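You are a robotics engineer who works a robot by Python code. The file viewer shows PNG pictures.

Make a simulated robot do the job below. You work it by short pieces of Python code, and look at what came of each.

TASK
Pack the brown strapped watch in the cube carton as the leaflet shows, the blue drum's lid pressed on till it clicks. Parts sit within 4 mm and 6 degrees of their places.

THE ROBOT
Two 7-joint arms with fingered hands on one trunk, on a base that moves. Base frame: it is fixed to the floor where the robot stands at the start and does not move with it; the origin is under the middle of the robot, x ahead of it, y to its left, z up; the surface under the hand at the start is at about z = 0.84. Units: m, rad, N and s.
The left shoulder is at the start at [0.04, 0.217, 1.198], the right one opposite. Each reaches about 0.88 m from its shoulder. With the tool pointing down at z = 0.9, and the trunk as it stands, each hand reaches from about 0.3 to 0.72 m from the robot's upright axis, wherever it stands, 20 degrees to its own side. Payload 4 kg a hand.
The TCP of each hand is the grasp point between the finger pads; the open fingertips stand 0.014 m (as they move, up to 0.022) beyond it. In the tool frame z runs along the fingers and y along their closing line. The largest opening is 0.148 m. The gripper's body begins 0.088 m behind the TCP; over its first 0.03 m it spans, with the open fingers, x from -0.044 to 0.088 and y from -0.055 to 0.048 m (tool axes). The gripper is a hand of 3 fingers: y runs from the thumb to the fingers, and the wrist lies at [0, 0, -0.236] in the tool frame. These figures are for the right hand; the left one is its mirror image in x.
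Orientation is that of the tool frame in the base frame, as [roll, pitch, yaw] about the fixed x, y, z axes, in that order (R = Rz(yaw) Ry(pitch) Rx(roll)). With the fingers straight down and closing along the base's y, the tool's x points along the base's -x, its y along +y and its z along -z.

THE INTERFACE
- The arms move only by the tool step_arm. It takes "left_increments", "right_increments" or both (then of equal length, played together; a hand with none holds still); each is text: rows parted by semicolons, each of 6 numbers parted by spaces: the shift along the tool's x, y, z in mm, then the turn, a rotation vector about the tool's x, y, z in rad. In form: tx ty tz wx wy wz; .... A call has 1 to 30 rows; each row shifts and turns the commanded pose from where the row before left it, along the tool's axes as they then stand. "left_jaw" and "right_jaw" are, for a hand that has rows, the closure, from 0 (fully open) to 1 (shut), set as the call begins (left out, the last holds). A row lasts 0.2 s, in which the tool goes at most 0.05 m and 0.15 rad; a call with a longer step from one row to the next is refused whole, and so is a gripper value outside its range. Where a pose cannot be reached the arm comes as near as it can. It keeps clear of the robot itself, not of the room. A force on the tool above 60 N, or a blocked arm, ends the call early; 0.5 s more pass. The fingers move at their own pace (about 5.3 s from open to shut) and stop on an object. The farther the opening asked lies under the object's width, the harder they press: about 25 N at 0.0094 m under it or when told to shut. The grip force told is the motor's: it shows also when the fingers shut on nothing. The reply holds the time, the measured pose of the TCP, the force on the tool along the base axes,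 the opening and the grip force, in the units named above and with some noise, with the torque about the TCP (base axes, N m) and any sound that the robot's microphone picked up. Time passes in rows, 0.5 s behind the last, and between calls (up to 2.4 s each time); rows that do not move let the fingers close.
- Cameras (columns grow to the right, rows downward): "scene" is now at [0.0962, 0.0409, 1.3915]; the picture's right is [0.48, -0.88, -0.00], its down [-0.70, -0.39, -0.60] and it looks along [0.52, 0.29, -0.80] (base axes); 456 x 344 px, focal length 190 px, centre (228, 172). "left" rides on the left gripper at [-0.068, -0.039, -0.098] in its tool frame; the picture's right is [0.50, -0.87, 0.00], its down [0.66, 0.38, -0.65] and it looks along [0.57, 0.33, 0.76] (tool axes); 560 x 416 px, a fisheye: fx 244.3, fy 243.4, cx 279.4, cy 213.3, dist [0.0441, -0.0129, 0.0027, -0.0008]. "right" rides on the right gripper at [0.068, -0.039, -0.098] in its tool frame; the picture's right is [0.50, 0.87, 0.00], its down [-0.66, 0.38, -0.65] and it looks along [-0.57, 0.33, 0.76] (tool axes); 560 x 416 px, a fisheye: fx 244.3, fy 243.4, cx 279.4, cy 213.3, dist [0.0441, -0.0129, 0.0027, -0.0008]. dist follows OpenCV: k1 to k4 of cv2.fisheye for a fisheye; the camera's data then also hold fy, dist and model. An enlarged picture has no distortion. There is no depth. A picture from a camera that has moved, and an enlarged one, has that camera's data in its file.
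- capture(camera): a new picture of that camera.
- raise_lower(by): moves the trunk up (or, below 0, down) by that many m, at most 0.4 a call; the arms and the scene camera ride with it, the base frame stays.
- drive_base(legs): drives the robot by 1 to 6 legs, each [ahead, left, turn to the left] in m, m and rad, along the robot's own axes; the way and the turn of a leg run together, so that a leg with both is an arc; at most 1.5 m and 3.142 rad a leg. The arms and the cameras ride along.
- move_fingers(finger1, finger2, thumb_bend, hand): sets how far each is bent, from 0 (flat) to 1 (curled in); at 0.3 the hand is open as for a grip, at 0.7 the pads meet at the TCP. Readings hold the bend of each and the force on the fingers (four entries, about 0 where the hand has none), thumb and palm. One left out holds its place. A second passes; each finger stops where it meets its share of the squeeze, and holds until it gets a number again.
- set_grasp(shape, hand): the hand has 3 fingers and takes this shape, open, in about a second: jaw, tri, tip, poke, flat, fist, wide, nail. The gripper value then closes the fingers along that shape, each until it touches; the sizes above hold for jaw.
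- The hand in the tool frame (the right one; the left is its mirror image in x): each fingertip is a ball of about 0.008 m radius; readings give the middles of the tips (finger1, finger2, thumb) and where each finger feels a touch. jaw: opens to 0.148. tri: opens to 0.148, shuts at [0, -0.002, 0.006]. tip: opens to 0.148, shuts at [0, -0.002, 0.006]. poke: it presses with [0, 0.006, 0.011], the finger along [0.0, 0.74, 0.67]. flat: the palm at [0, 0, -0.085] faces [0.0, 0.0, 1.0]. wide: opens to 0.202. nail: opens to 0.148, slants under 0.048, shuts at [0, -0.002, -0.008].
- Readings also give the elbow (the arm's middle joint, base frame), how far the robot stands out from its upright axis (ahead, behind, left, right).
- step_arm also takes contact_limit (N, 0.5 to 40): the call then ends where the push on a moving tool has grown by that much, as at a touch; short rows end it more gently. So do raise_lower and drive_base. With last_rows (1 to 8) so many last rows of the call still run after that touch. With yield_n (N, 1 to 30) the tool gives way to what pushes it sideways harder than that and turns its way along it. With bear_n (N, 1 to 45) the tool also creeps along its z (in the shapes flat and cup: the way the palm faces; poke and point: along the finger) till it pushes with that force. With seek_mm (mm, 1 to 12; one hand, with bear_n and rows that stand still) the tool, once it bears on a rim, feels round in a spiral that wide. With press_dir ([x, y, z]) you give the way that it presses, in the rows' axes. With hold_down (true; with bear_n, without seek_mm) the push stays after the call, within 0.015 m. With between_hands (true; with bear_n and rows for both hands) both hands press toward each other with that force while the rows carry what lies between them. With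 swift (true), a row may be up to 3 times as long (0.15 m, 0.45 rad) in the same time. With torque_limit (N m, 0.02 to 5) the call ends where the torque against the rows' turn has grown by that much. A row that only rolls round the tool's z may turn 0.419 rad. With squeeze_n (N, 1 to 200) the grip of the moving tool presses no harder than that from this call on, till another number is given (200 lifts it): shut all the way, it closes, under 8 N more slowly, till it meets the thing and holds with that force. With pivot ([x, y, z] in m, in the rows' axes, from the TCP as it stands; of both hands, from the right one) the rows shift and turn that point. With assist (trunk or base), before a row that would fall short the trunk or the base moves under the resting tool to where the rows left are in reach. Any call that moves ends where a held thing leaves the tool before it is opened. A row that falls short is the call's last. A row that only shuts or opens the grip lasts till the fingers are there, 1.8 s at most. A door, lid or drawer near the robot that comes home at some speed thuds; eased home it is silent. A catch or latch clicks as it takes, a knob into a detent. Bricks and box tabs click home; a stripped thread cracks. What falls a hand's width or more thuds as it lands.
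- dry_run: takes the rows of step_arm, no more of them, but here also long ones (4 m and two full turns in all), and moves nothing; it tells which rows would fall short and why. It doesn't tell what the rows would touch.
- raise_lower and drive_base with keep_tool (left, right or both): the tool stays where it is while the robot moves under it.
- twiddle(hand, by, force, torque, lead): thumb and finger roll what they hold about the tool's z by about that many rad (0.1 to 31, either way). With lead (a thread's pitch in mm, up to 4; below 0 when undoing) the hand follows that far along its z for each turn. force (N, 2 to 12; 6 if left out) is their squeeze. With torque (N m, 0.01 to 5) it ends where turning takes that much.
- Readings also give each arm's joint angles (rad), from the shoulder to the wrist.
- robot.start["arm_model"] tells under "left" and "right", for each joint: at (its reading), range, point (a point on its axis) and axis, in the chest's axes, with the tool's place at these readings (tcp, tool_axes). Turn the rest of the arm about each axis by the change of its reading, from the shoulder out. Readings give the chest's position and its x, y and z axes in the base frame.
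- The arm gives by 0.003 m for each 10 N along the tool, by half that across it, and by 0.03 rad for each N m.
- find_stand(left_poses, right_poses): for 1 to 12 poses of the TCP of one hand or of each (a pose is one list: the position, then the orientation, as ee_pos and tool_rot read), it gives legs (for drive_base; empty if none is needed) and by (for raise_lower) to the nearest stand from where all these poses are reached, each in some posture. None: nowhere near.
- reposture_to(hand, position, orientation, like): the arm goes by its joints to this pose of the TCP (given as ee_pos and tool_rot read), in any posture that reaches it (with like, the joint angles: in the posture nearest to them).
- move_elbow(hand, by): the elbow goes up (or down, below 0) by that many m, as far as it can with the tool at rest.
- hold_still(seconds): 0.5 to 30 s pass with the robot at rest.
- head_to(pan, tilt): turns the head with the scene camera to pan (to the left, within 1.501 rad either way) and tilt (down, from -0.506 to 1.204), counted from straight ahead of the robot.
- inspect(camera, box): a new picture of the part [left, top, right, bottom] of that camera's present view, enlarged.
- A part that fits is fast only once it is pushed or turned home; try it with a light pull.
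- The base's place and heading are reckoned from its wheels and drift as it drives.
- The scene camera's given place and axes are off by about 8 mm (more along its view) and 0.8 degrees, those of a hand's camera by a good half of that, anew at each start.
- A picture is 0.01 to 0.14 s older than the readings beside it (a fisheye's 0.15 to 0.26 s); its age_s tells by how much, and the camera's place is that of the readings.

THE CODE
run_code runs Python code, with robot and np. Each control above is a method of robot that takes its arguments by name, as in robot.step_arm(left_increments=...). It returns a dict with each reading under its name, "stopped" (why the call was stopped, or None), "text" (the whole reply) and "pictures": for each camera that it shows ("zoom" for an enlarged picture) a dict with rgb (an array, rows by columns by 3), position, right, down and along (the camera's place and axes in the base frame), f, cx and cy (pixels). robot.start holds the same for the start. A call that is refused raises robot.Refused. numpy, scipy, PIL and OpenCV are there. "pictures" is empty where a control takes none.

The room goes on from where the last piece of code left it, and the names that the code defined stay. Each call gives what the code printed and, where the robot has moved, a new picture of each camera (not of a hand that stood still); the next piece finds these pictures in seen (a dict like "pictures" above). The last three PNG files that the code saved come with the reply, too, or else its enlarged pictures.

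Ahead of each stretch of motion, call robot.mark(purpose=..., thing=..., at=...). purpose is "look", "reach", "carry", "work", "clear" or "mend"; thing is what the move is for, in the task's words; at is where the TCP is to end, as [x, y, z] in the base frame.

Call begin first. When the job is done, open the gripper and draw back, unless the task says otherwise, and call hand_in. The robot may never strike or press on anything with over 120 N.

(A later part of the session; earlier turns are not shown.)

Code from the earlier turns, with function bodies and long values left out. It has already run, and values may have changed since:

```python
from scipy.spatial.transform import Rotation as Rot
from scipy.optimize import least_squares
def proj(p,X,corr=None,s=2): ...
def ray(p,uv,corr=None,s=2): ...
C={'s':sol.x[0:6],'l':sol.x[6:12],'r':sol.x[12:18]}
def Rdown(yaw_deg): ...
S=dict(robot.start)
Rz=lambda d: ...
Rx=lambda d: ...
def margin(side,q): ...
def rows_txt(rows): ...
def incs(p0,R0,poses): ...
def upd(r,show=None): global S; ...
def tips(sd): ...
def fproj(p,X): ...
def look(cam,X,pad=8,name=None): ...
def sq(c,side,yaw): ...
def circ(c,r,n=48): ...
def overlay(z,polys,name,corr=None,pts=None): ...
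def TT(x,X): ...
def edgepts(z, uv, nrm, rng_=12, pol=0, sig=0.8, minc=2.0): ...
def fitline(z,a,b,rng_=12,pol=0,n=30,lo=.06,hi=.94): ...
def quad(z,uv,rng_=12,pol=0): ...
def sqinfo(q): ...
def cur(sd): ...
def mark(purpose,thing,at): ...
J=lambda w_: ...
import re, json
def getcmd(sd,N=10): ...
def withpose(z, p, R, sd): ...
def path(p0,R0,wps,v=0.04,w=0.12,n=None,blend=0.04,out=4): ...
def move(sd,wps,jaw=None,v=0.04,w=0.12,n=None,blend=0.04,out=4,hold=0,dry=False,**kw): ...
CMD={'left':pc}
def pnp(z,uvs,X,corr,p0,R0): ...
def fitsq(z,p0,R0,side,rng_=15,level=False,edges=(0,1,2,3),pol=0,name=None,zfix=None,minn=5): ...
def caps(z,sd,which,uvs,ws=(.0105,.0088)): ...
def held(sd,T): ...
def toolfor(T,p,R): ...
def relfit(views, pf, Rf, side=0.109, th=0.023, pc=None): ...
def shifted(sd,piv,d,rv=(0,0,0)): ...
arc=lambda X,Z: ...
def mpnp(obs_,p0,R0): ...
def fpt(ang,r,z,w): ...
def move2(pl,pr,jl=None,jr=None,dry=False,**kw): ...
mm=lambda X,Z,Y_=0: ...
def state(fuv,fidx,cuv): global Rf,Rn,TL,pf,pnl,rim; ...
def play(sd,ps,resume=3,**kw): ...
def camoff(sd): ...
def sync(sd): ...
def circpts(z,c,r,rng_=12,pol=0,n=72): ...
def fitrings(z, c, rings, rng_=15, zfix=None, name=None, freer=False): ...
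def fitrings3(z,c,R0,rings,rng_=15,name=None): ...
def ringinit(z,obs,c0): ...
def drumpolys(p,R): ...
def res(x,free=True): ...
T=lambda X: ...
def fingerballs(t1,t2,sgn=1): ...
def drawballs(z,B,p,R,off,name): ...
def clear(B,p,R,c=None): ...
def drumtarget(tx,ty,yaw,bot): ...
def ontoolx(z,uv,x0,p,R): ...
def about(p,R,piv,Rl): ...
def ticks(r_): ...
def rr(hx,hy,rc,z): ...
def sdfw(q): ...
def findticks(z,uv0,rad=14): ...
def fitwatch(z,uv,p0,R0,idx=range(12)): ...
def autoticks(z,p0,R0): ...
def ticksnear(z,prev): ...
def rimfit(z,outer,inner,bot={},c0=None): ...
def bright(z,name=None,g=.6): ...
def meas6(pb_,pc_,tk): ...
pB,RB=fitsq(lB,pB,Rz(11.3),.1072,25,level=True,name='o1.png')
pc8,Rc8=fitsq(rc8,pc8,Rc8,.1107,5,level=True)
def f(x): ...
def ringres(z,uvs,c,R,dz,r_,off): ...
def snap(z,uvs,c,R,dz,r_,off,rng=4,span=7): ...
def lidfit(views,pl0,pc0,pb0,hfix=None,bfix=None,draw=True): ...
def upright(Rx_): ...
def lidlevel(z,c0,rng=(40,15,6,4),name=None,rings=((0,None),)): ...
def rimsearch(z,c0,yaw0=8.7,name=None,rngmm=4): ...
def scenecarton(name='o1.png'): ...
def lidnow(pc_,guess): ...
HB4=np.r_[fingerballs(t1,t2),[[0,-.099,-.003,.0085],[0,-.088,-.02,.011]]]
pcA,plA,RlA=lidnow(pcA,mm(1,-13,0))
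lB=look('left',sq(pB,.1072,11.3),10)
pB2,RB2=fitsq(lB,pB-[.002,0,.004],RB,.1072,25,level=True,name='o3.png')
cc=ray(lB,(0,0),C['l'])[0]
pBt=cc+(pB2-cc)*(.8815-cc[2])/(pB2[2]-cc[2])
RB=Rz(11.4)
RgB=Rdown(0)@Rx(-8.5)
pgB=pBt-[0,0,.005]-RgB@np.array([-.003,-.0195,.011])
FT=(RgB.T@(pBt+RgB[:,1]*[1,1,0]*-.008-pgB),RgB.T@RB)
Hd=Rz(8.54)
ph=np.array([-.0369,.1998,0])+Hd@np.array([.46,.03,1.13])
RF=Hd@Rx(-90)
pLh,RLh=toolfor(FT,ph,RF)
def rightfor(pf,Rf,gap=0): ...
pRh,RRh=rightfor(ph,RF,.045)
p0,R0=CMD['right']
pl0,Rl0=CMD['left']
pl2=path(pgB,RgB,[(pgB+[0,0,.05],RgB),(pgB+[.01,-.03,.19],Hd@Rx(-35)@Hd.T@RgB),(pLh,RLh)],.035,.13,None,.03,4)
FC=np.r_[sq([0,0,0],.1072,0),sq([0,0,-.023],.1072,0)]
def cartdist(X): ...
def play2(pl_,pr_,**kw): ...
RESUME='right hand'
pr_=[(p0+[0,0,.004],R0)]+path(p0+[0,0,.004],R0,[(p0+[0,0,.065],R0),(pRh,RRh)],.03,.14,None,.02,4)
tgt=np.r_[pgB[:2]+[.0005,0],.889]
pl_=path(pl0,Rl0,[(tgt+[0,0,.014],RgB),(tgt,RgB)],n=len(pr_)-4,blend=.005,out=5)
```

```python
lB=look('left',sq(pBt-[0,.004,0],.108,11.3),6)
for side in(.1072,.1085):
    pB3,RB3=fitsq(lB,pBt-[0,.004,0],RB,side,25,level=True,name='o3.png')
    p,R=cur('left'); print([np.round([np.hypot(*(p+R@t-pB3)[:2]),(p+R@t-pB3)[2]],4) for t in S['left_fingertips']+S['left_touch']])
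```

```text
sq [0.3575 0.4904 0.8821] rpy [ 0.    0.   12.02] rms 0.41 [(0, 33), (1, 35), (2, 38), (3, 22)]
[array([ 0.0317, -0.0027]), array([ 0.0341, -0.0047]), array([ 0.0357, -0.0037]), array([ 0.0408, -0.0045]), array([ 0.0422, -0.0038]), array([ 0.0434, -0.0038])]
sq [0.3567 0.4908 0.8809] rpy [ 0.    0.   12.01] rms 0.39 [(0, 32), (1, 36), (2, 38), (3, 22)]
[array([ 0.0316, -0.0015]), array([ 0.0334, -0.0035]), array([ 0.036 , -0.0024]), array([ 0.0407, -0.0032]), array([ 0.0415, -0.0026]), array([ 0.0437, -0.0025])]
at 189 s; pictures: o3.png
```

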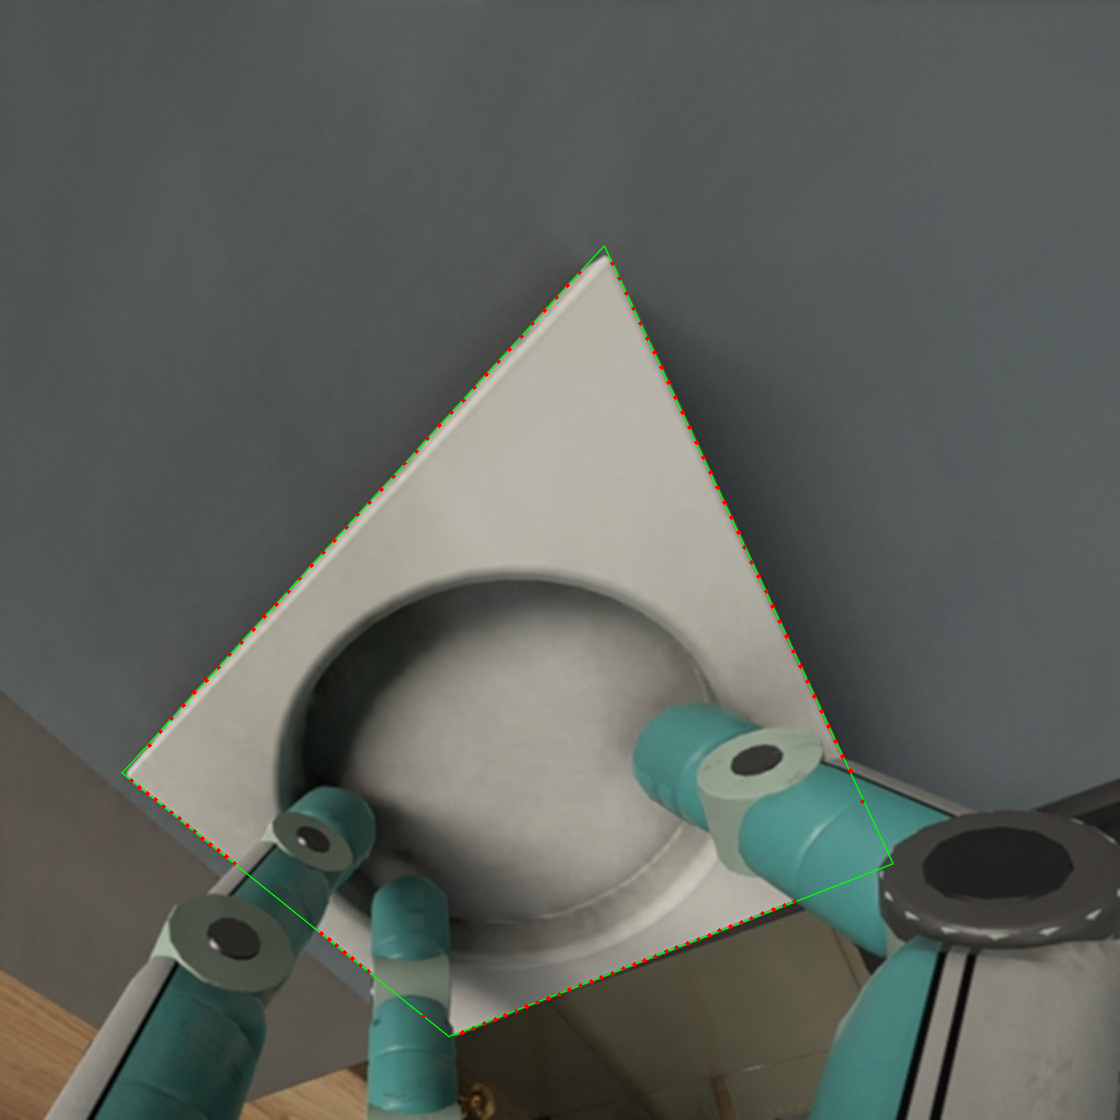

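```python
p0,R0=CMD['left']
r=play('left',path(p0,R0,[(p0-[0,0,.0023],R0)],n=2,blend=0,out=0),resume=0)
r=upd(robot.move_fingers(thumb_bend=0.395,hand='left'),'left'); print(S['left_fingertips']); sync('left')
lB=look('left',sq(pB3,.108,11.3),6)
pB3,RB3=fitsq(lB,pB3-[0,.003,0],RB3,.1075,25,name='o3.png')
p,R=cur('left'); print([np.round([np.hypot(*(p+R@t-pB3)[:2]),(p+R@t-pB3)[2]],4) for t in S['left_fingertips']])
```

```text
left_touch : [[-0.0158, 0.0175, 0.0164], [0.0168, 0.0133, 0.0158], [0.0009, -0.0638, 0.0111]]
left joints allow a turn about the tool's z of : [2.269, -4.363]
t=190.4 left pos [0.3533, 0.5111, 0.8905] yaw 0.13 z [ 0.005  0.143 -0.99 ] F [-0.3, 3.8, 8.9] M [-0.55, 0.02, -0.01] w 0.0526 grip 8.7 ff [2.0, 1.5, 0.0, 0.0, 14.7, 0.1]
   meas-target [-0.0004  0.0018  0.0038]
left_mean force : [0.02, 1.85, 4.4]
left_touch : [[-0.0146, 0.0097, 0.0154], [0.0148, 0.0057, 0.0148], [-0.0004, -0.0736, -0.0002]]
right_mean force : [-0.03, 0.16, -0.03]
t=191.4 left pos [0.354, 0.5102, 0.8889] yaw -0.13 z [ 0.002  0.147 -0.989] F [-0.5, 1.2, 3.7] M [-0.26, 0.03, -0.03] w 0.054 grip 13.1 ff [5.9, 5.4, 0.0, 0.0, 13.8, 0.0]
[[-0.0099, 0.0023, 0.0121], [0.0096, -0.0019, 0.0125], [0.0005, -0.0658, 0.005]]
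sq [0.3552 0.4896 0.8751] rpy [ 0.11  7.81 12.21] rms 1.39 [(0, 33), (1, 7), (2, 39), (3, 15)]
[array([0.0244, 0.0026]), array([0.0229, 0.0016]), array([ 0.0452, -0.0005])]
at 191 s; pictures: scene, o3.png
```

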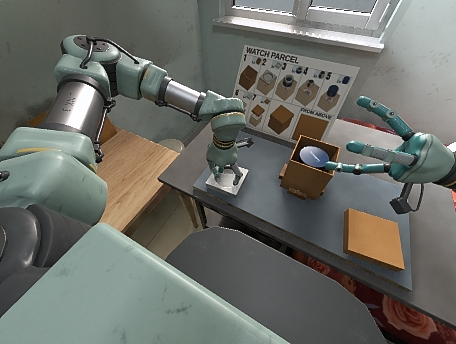

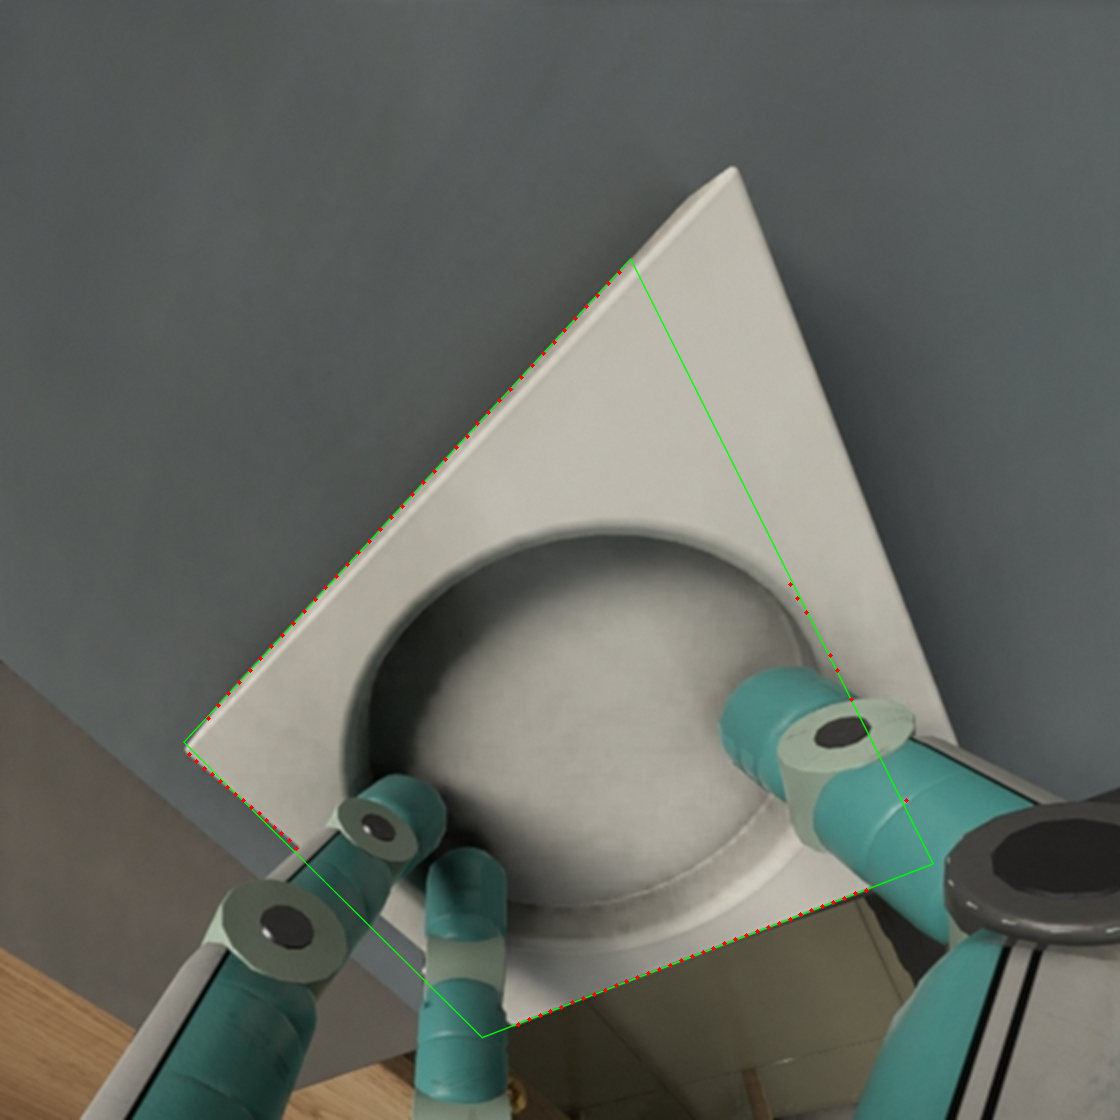

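```python
pB3,RB3=fitsq(lB,np.array([.357,.4805,.8815]),Rz(12),.1075,25,level=True)
p,R=cur('left'); FT=(R.T@(pB3-p),R.T@RB3); print(FT[0],[np.round([np.hypot(*(p+R@t-pB3)[:2]),(p+R@t-pB3)[2]],4) for t in S['left_fingertips']])
pLh,RLh=toolfor(FT,ph,RF); p0,R0=CMD['left']
ps=[(p0+[0,0,.005],R0),(p0+[0,0,.014],R0)]+path(p0+[0,0,.014],R0,[(p0+[0,0,.05],R0),(p0+[.01,-.03,.19],Hd@Rx(-35)@Hd.T@R0),(pLh,RLh)],.035,.13,None,.03,4)
mark('carry','second foam',pLh)
r=play('left',ps+[ps[-1]]*2,resume=0); sync('left'); sync('right'); print(S['left_fingertips'])
pf,Rf=held('left',FT)
FTop=sq([0,0,0],.1075,0); FBk=sq([0,0,-.023],.1075,0)
lB=look('left',FTop@Rf.T+pf,10); pfL,RfL=fitsq(lB,pf,Rf,.1075,20,name='o1.png')
rB=look('right',FBk@Rf.T+pf,14,'rB.png'); sB=look('scene',np.r_[FTop,FBk,FBk*[1.3,1.3,3.5]]@Rf.T+pf,4,'sB.png')
```

```text
sq [0.3572 0.4802 0.8816] rpy [ 0.    0.   12.17] rms 0.76 [(0, 30), (1, 37), (2, 36), (3, 25)]
[-0.0048 -0.0295  0.0034] [array([ 0.0331, -0.0039]), array([ 0.032 , -0.0049]), array([ 0.0361, -0.007 ])]
left_mean force : [-0.02, -0.08, 0.19]
left_touch : [[-0.0143, 0.0089, 0.0149], [0.0155, 0.0055, 0.015], [0.0, -0.0749, 0.0001]]
right_mean force : [0.1, 0.01, -0.21]
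left joints allow a turn about the tool's z of : [1.571, -5.934]
t=195.9 left pos [0.4125, 0.3067, 1.1023] yaw -46.68 z [ 0.179 -0.973 -0.147] F [-0.6, -0.5, 0.1] M [0.0, 0.0, 0.04] w 0.0541 grip 12.0 ff [6.4, 5.7, 0.1, 0.0, 12.3, 0.0]
   meas-target [-0.0012  0.0011  0.0013]
[[-0.0096, 0.0011, 0.011], [0.0096, -0.0019, 0.0125], [-0.0002, -0.0666, 0.0055]]
sq [0.4114 0.2969 1.1332] rpy [-89.26  -0.47   7.71] rms 0.51 [(0, 30), (1, 37), (2, 30), (3, 23)]
at 196 s; pictures: scene, left, o1.png, rB.png, sB.png
```

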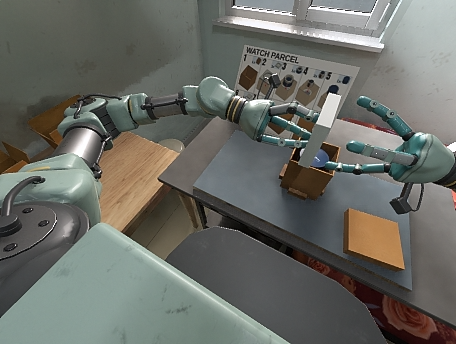

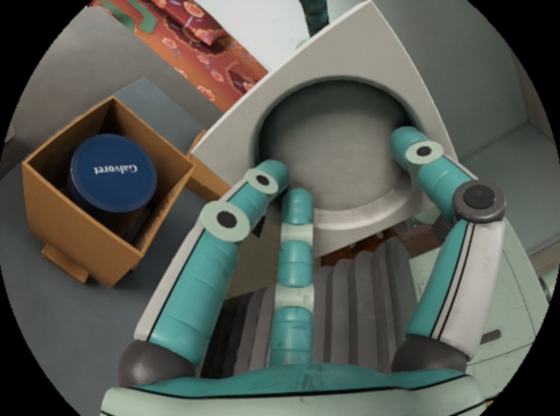

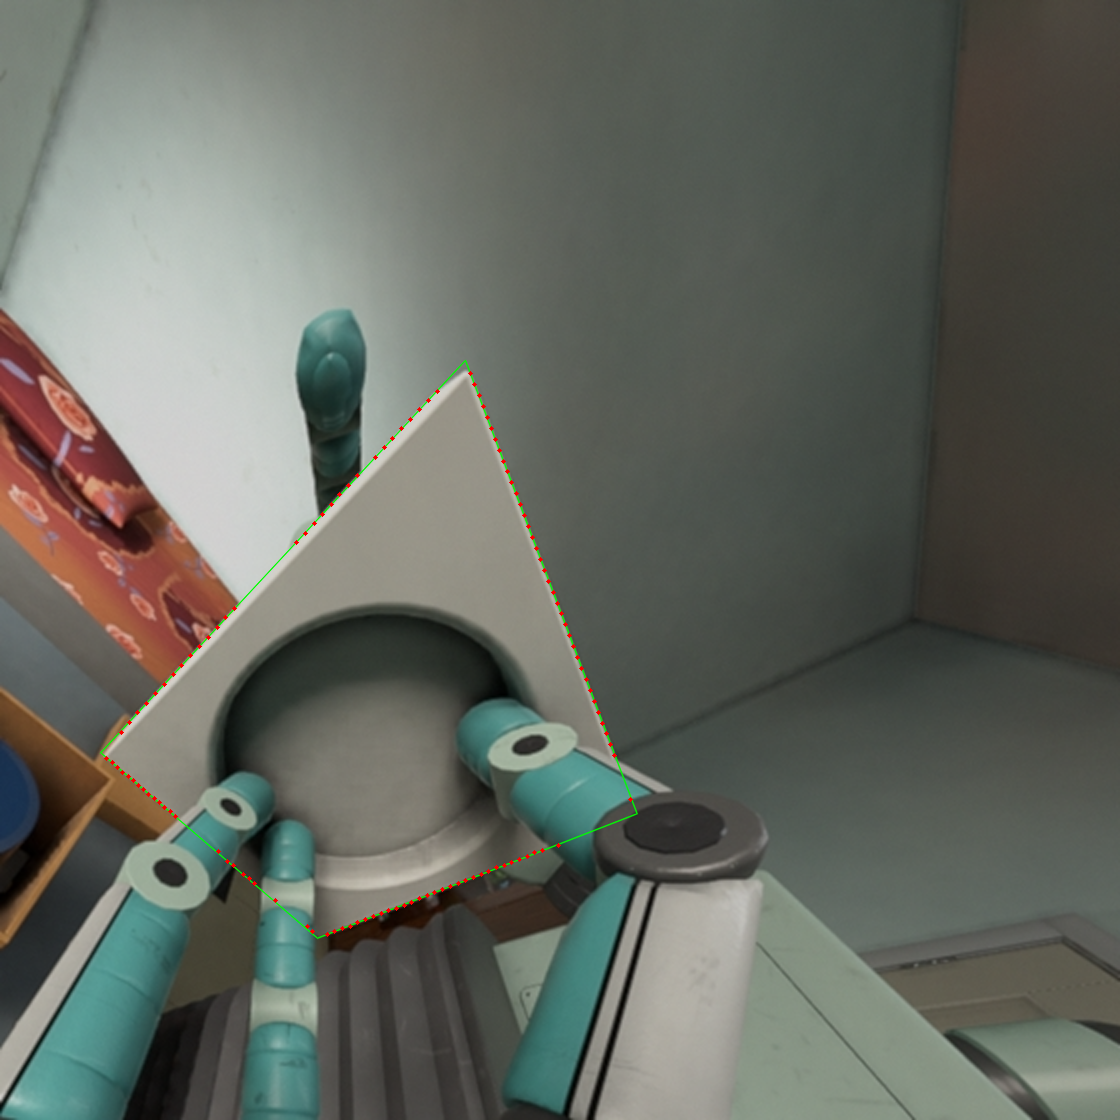

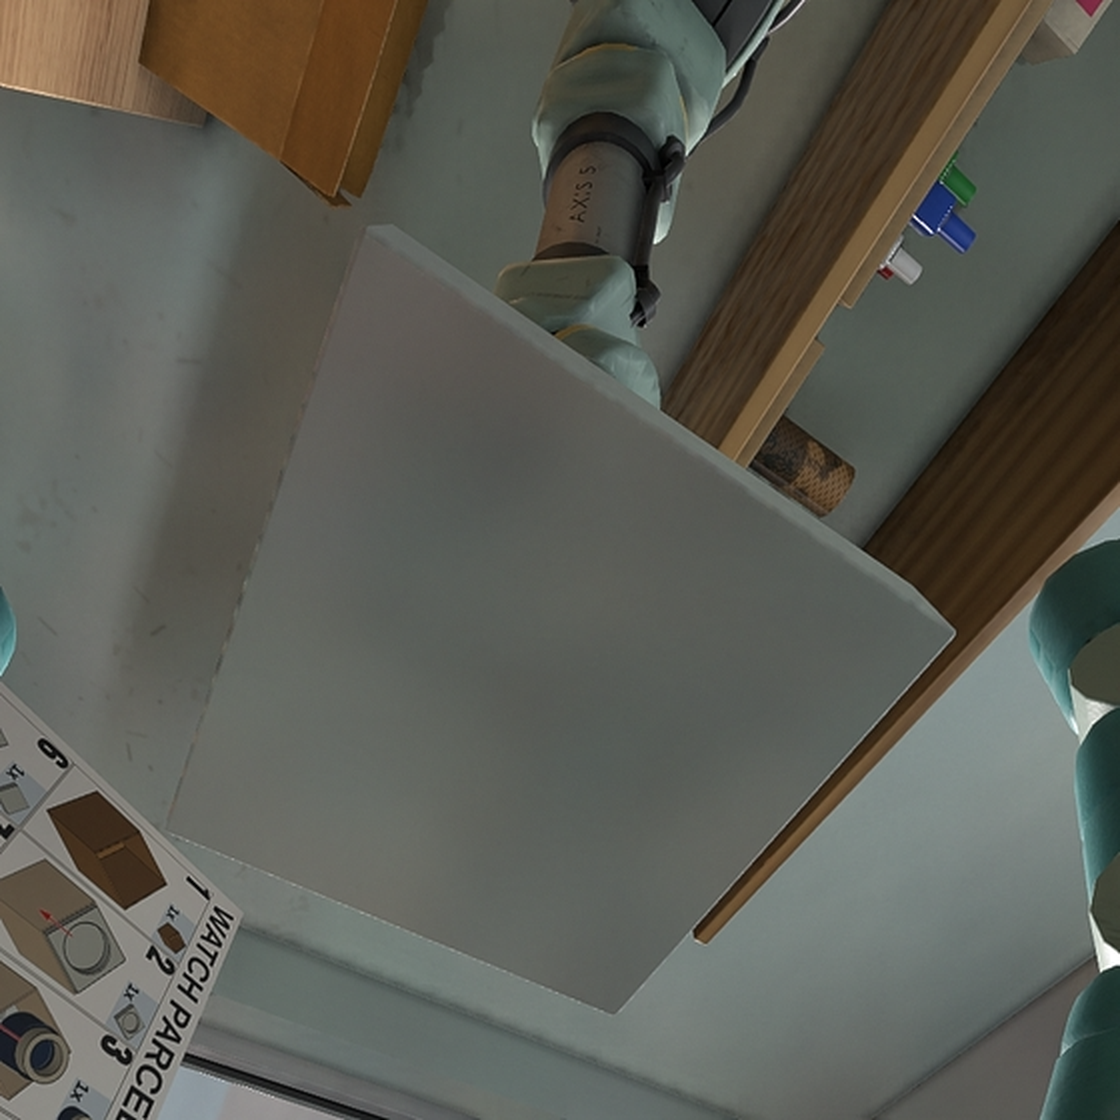

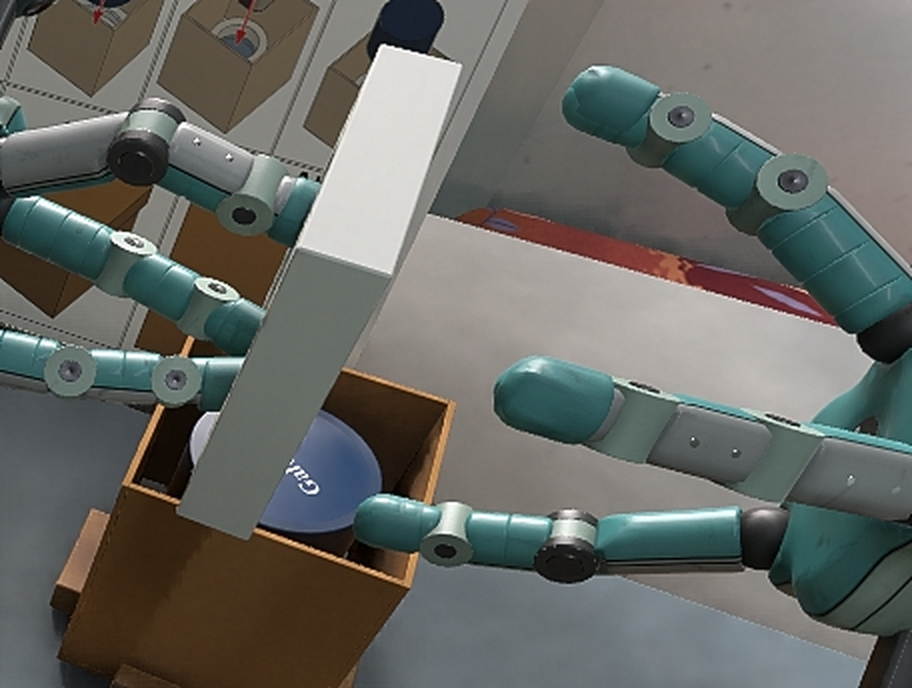

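```python
def fitcorners(z,uvs,X,p0,R0):
    pr=proj(z,X@R0.T+p0,C[z['cam']]); idx=[int(np.argmin(np.linalg.norm(pr-u,axis=1))) for u in uvs]
    f=lambda x:(proj(z,X[idx]@(Rot.from_rotvec(x[3:]).as_matrix()@R0).T+x[:3],C[z['cam']])-uvs).ravel()
    s=least_squares(f,np.r_[p0,0,0,0],x_scale=[1e-3]*3+[.02]*3); R=Rot.from_rotvec(s.x[3:]).as_matrix()@R0
    print(idx,s.x[:3],Rot.from_matrix(R).as_euler('xyz',degrees=True).round(2),np.round(s.fun,1)); return s.x[:3],R
pk,Rk=fitcorners(rB,np.array([(365,228),(958,633),(614,1016),(165,835)]),FTop,pfL-RfL[:,2]*.023,RfL)
pk,Rk=fitsq(bright(rB),pk,Rk,.1075,5,name='o1.png'); print('left says',pfL-RfL[:,2]*.023)
p,R=cur('right'); print(R.T@(pk-p),R.T@Rk,S['right_fingertips'])
zl=look('left',sq(pcA,.1165,8.7),8); pcL,RcL=rimsearch(zl,pcA,name='o2.png'); plL,_=lidlevel(zl,pcL+mm(0,-13,0),name='o3.png'); print((plL-pcL)@Rc8*1000)
```

```text
[0, 1, 2, 3] [0.4144 0.2722 1.1334] [-90.02  -0.29   8.13] [-0.  -0.1 -0.6  0.6  1.8 -0.2 -0.7 -0.4]
sq [0.4145 0.2729 1.1334] rpy [-89.23  -0.2    8.4 ] rms 0.44 [(0, 20), (1, 36), (2, 40), (3, 26)]
left says [0.4145 0.2741 1.1329]
[ 0.0023 -0.0028  0.0438] [[-1.     -0.0048  0.0007]
 [ 0.0048 -0.9999  0.014 ]
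 [ 0.0007  0.014   0.9999]] [[0.0713, 0.0404, 0.0056], [-0.071, 0.0412, 0.0059], [0.0, -0.0818, 0.0061]]
rim [0.5087 0.2765 0.991  8.8581] score 59.0
rings3 [0.5089 0.2764 0.9795] axis [-0.0021 -0.0033  1.    ] tilt 0.2 inl 109 / 129
[  0.1876  -0.1538 -11.4306]
at 196 s; pictures: o1.png, o2.png, o3.png
```

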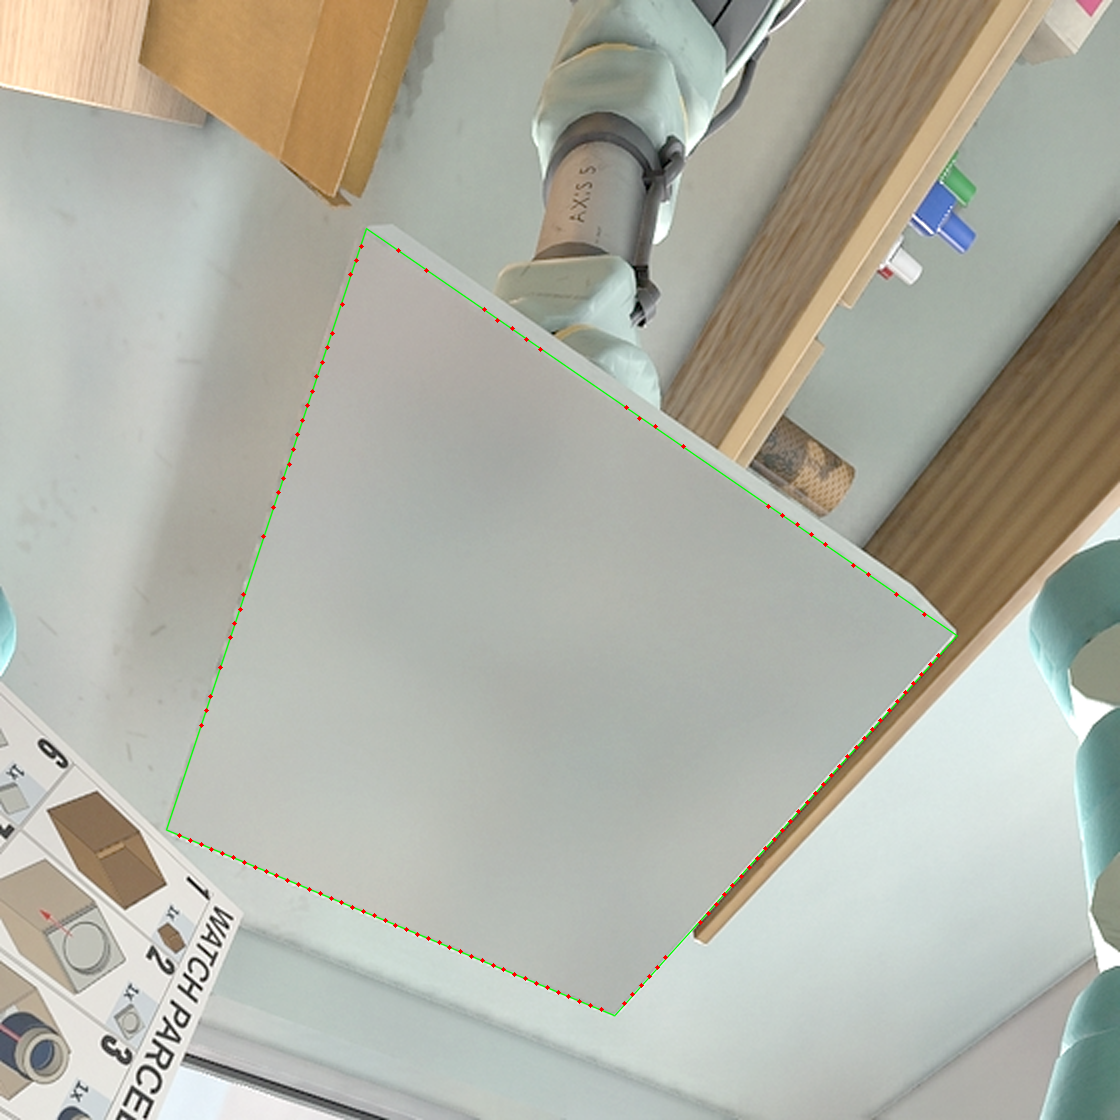

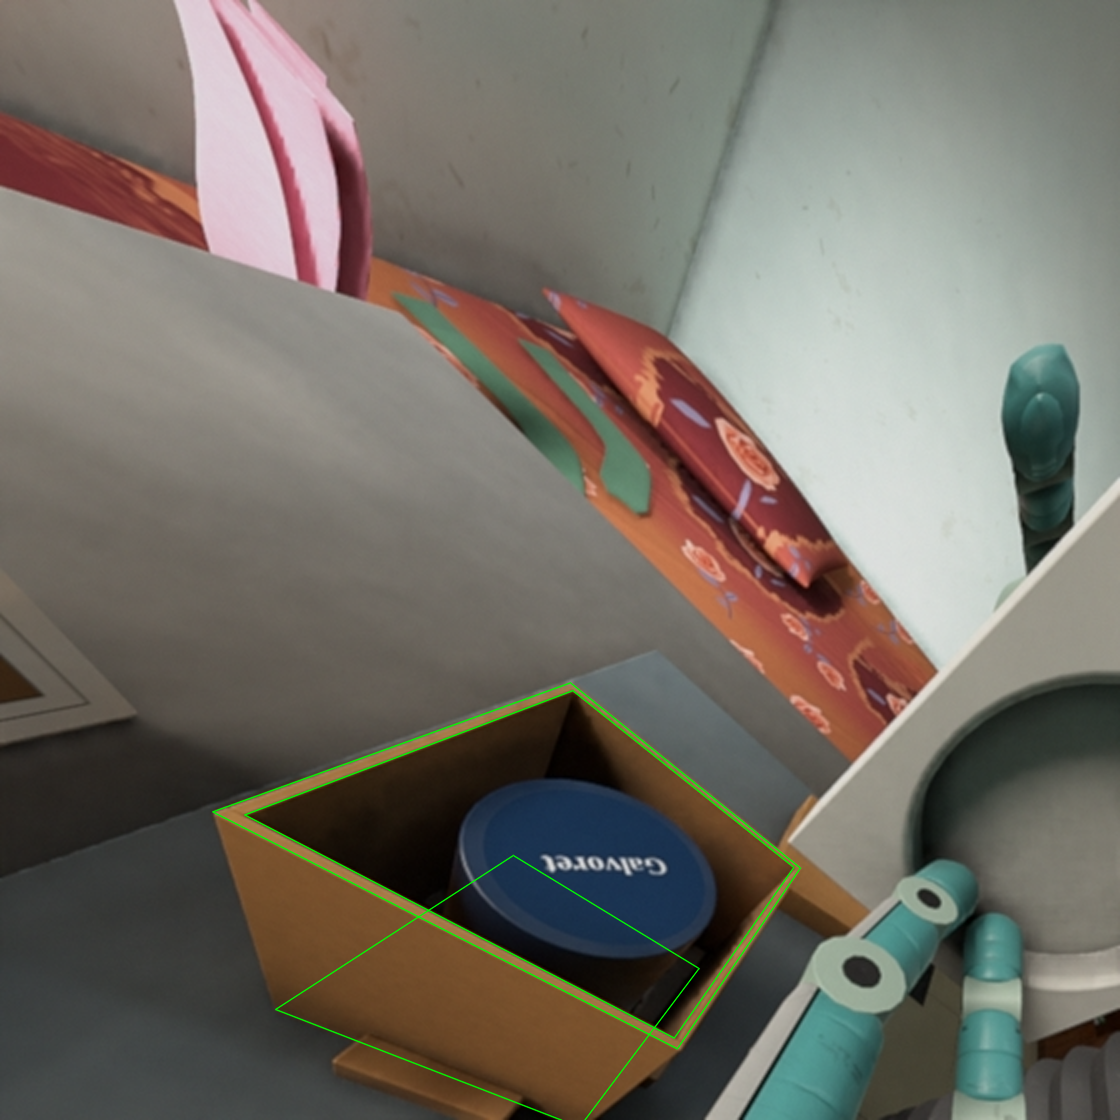

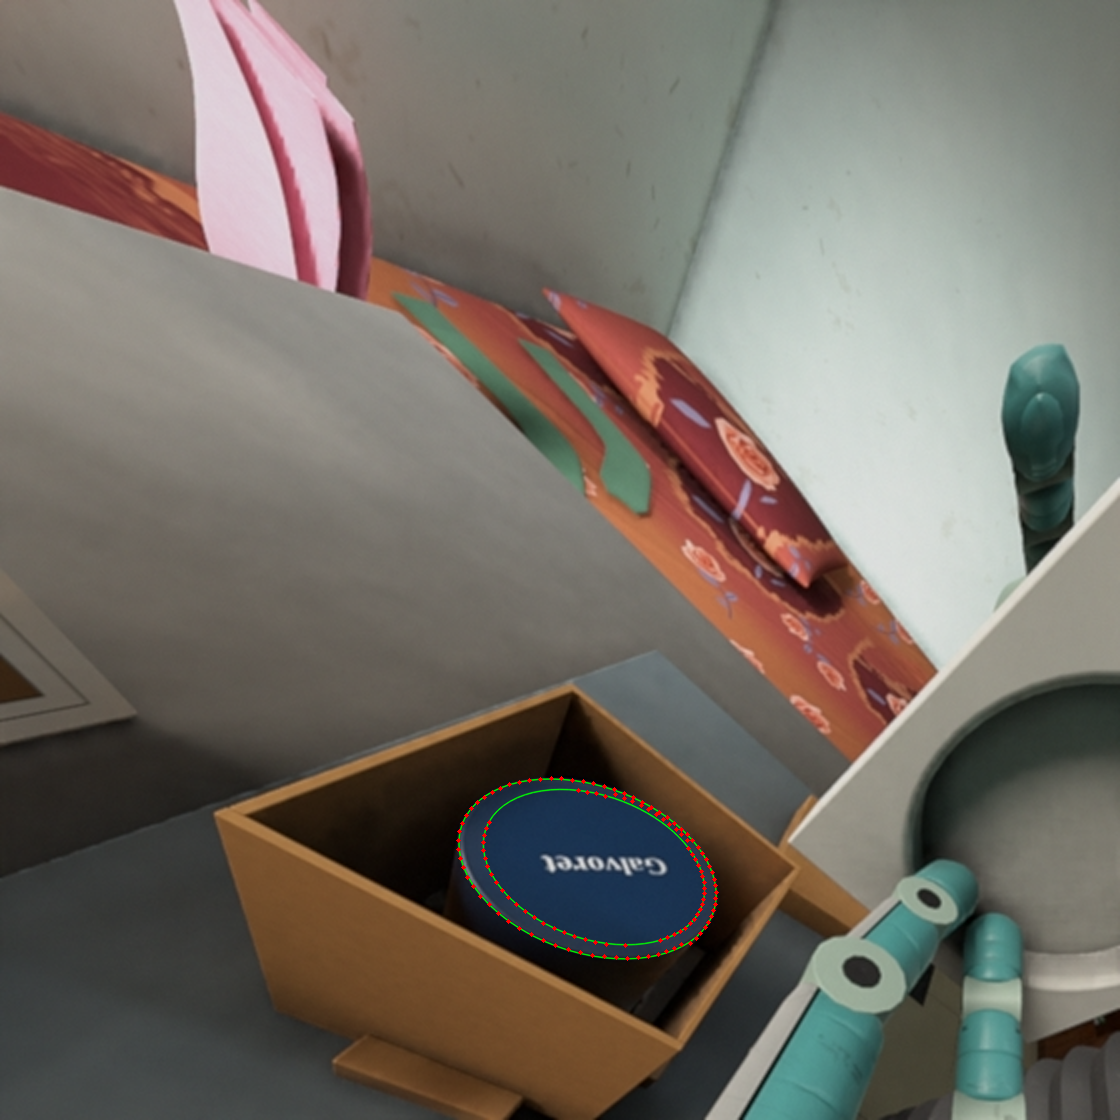

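```python
Rk=Rot.from_euler('xyz',[-89.5,-.3,8.2],degrees=True).as_matrix()
RRg=Rk@Rx(180)@Rdown(0); pRg=pk-RRg@np.array([0,-.007,.001])
e=CMD['right'][0]-cur('right')[0]; eR=CMD['right'][1]@cur('right')[1].T
mark('reach','second foam',pRg)
r=move('right',[(pRg+e,eR@RRg)],jaw=.07,v=.012,out=4,hold=2); sync('right'); print(S['right_fingertips'])
def foamR(pk,Rk,name='o1.png',rng=20):
    sync('right'); z=look('right',FTop@Rk.T+pk,14); a,Ra=fitsq(bright(z),pk,Rk,.1075,rng,name=name); p,R=cur('right')
    print('in tool',R.T@(a-p),'tips in foam',[np.round((p+R@t-a)@Ra*1000,1) for t in S['right_fingertips']]); return a,Ra
pk,Rk=foamR(pk,Rk)
sB=look('scene',np.r_[FTop,FBk,FBk*[1.3,1.3,2]]@Rf.T+pf,4,'sB.png')
```

```text
left_mean force : [0.33, -0.23, 0.47]
left_touch : [[-0.0145, 0.0093, 0.0146], [0.0144, 0.0046, 0.0155], [0.0004, -0.0751, 0.0001]]
right_mean force : [-0.22, 0.09, -0.05]
right joints allow a turn about the tool's z of : [2.793, -5.061]
t=198.0 right pos [0.4131, 0.2718, 1.1394] yaw 136.28 z [-0.145  0.989  0.008] F [0.8, 0.1, 0.3] M [-0.02, 0.01, 0.02] w 0.1356 grip 0.0 ff [0.0, 0.0, 0.1, 0.0, 0.0, 0.1]
   rows 10 meas-target [-0.0023  0.0013  0.0003]
[[0.0662, 0.0393, 0.006], [-0.0658, 0.0376, 0.0071], [0.0002, -0.0772, 0.0059]]
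sq [0.4121 0.2702 1.132 ] rpy [-92.14  -0.21   7.69] rms 1.41 [(0, 34), (1, 39), (2, 25), (3, 27)]
in tool [ 0.0027 -0.0071 -0.0014] tips in foam [array([-64. , -46. ,   4.7]), array([ 68. , -45.7,   7.5]), array([ 3. , 69.7, 10.3])]
at 198 s; pictures: scene, right, o1.png, sB.png
```

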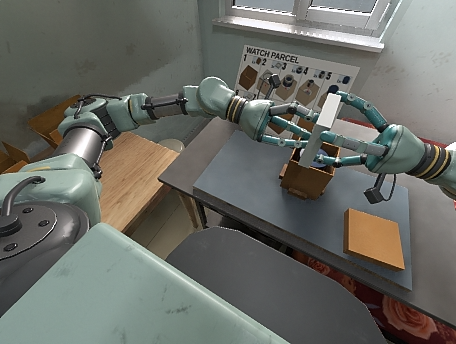

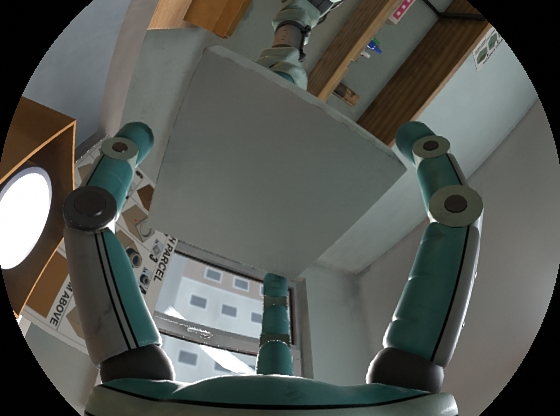

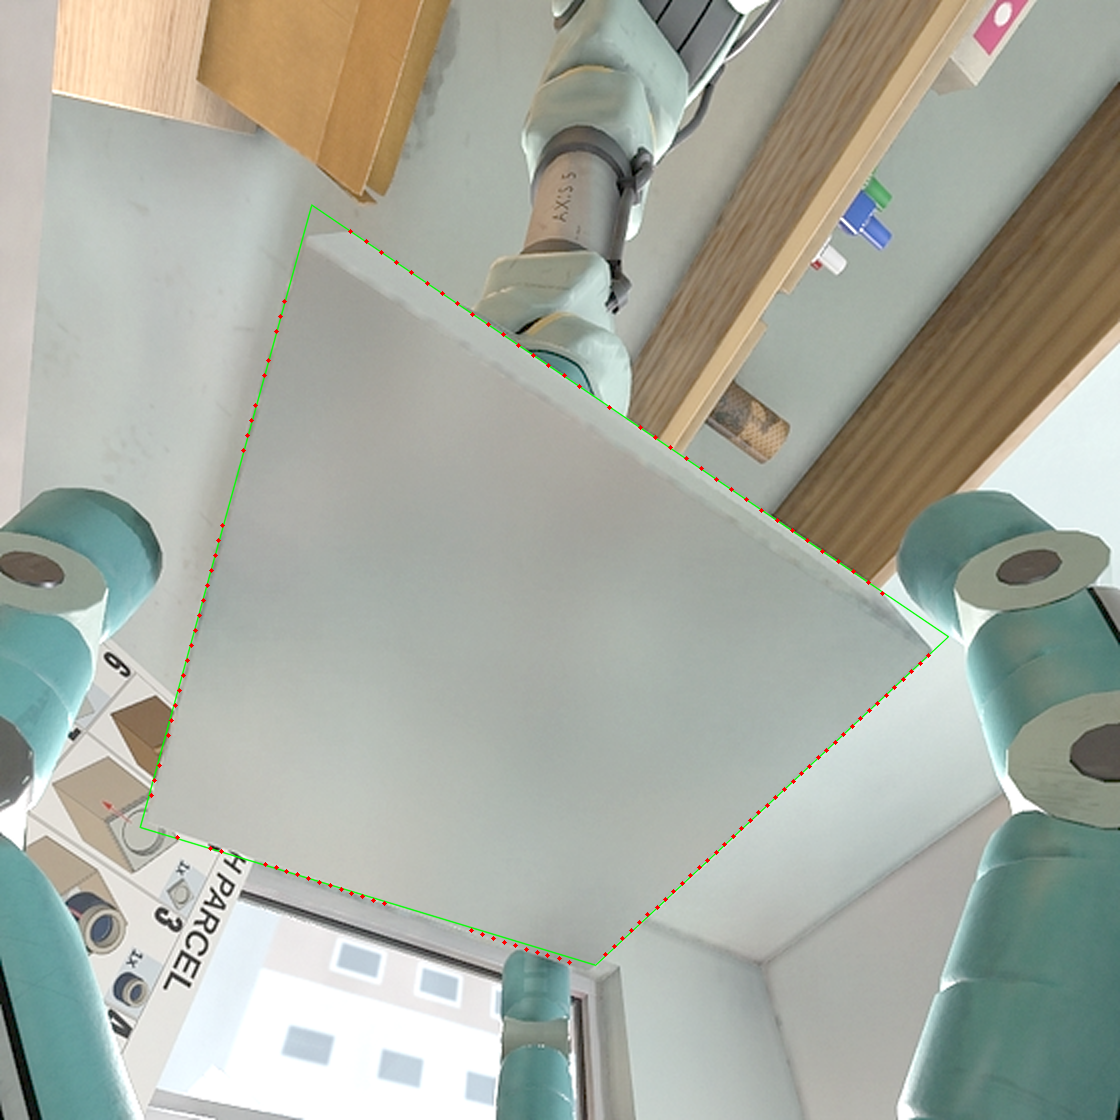

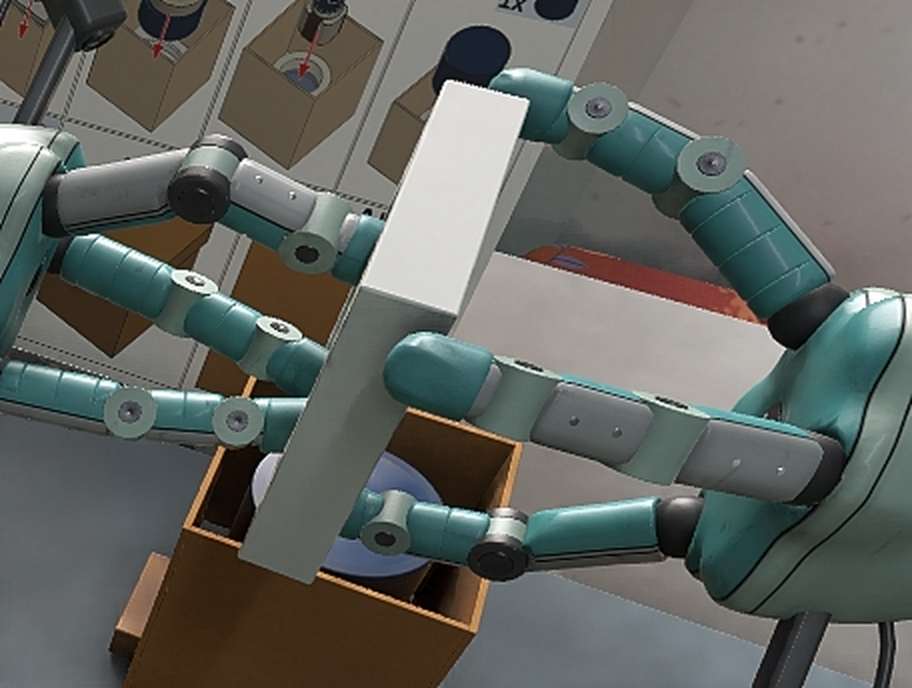

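```python
z=look('right',FTop@Rot.from_euler('xyz',[-89.5,-.3,8.2],degrees=True).as_matrix().T+[.4145,.2729,1.1334],14)
pk,Rk=fitcorners(z,np.array([(304,236),(934,652),(600,969),(142,825)]),FTop,pk,Rk); p,R=cur('right')
print('in tool',R.T@(pk-p),'tips in foam',[np.round((p+R@t-pk)@Rk*1000,1) for t in S['right_fingertips']])
```

```text
[0, 1, 2, 3] [0.415  0.2715 1.132 ] [-90.57  -0.59   8.12] [-0.   0.1  2.6 -2.4 -8.6  0.7  3.6  2.1]
in tool [-0.0004 -0.0071 -0.0005] tips in foam [array([-66.8, -46.3,   5.5]), array([ 65.2, -44.9,   7.3]), array([-0.4, 70. ,  7.5])]
at 198 s; pictures: 633_zoom.png
```

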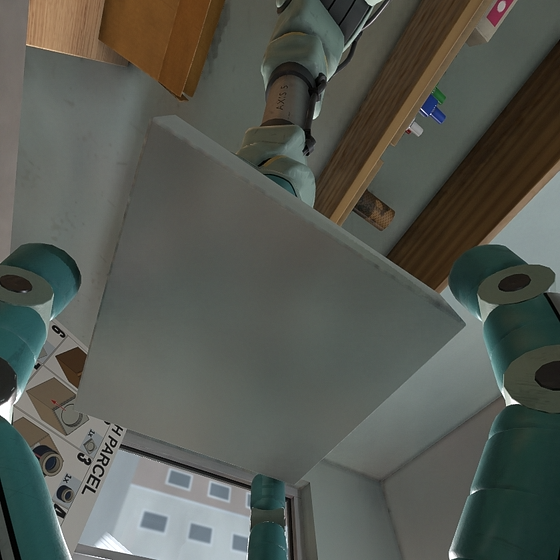

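```python
p0,R0=CMD['right']; a=p0-R0[:,2]*.0007
r=play('right',[(a,R0)]*4,resume=0,right_jaw=0.3,squeeze_n=8); print(S['right_fingertips'],S['left_finger forces'],S['left_contact_force'])
sB=look('scene',np.r_[FTop,FBk,FBk*[1.3,1.3,2]]@Rf.T+pf,4,'sB.png')
```

```text
left_mean force : [1.42, -0.09, -0.4]
left_touch : [[-0.0143, 0.0092, 0.0156], [0.0145, 0.0053, 0.0148], [-0.0002, -0.0757, 0.0002]]
right_mean force : [-1.33, 0.4, 0.86]
right_touch : [[0.0551, 0.0328, 0.0058], [-0.0542, 0.0331, 0.006], [0.0001, -0.0623, 0.0054]]
right joints allow a turn about the tool's z of : [2.793, -5.061]
t=199.6 right pos [0.4155, 0.2715, 1.1402] yaw 136.28 z [-0.145  0.989  0.008] F [-0.9, 0.4, 1.0] M [0.01, -0.04, 0.04] w 0.1225 grip 7.8 ff [8.1, 6.7, 0.0, 0.0, 4.2, 0.0]
   meas-target [-0.      0.0017  0.0011]
[[0.0614, 0.0324, 0.0053], [-0.0593, 0.0327, 0.0062], [-0.0002, -0.0679, 0.0074]] [6.0, 5.6, 0.0, 0.1, 11.7, 0.1] [1.2, -0.5, -1.7]
at 200 s; pictures: scene, right, sB.png
```

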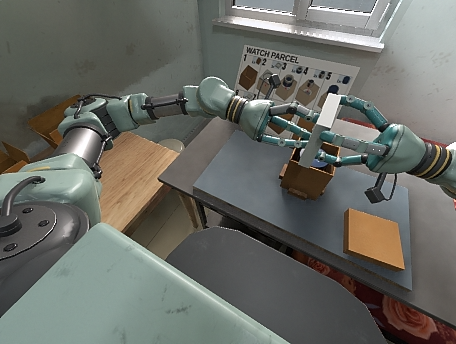

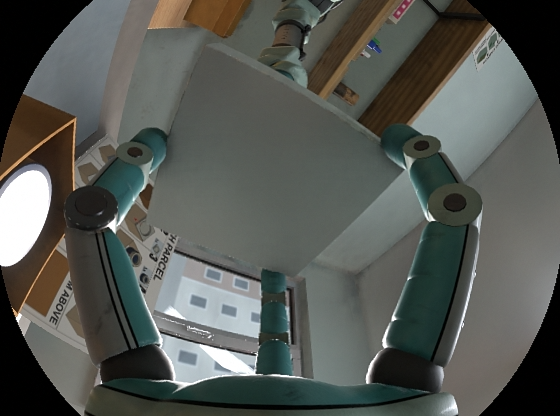

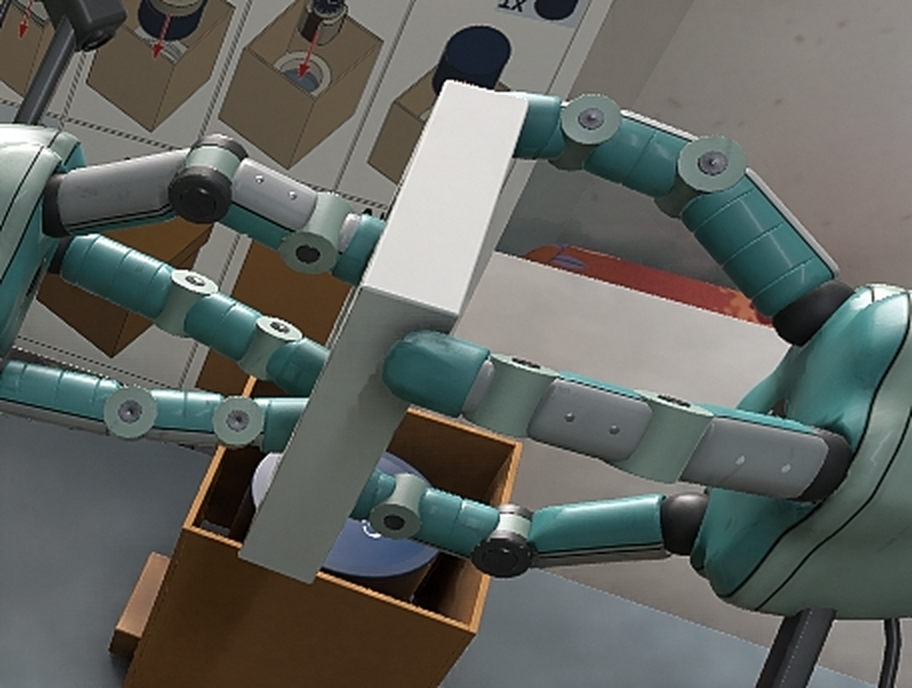

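```python
pl0,Rl0=CMD['left']; up=-RfL[:,1]; back=RfL[:,2]; print(up,back)
pLp=pl0+Hd@np.array([0,.14,-.06])
mark('clear','second foam',pLp)
r=upd(robot.move_fingers(thumb_bend=0.47,hand='left'),['left','right']); print(S['left_fingertips'],S['right_fingertips'])
sB=look('scene',np.r_[FTop,FBk,FBk*[1.3,1.3,2]]@Rf.T+pf,4,'sB.png')
```

```text
[-0.0064 -0.014   0.9999] [-0.1342  0.9909  0.013 ]
left_mean force : [-0.11, -0.25, 3.03]
left_touch : [[-0.016, 0.014, 0.016], [0.0156, 0.0098, 0.0161], None]
right_mean force : [0.14, 0.31, 0.26]
right_touch : [[0.0546, 0.0321, 0.0058], [-0.0535, 0.0313, 0.006], [-0.0001, -0.0646, 0.0048]]
t=200.5 left pos [0.4121, 0.307, 1.1043] yaw -47.51 z [ 0.177 -0.973 -0.145] F [-1.1, -0.4, 4.1] M [-0.06, 0.01, -0.01] w 0.0341 grip 2.7 ff [2.7, 2.6, 0.1, 0.1, 0.1, 0.1]
t=200.5 right pos [0.4159, 0.2722, 1.1381] yaw 126.19 z [-0.146  0.989  0.006] F [0.4, -0.8, 0.2] M [-0.13, -0.03, 0.01] w 0.1216 grip 7.9 ff [7.9, 7.7, 0.0, 0.1, 6.1, 0.1]
[[-0.0125, 0.007, 0.013], [0.0126, 0.0034, 0.0145], [0.0002, -0.042, 0.0052]] [[0.06, 0.0318, 0.0061], [-0.0597, 0.0323, 0.0057], [0.0002, -0.0695, 0.0061]]
at 201 s; pictures: scene, left, sB.png
```

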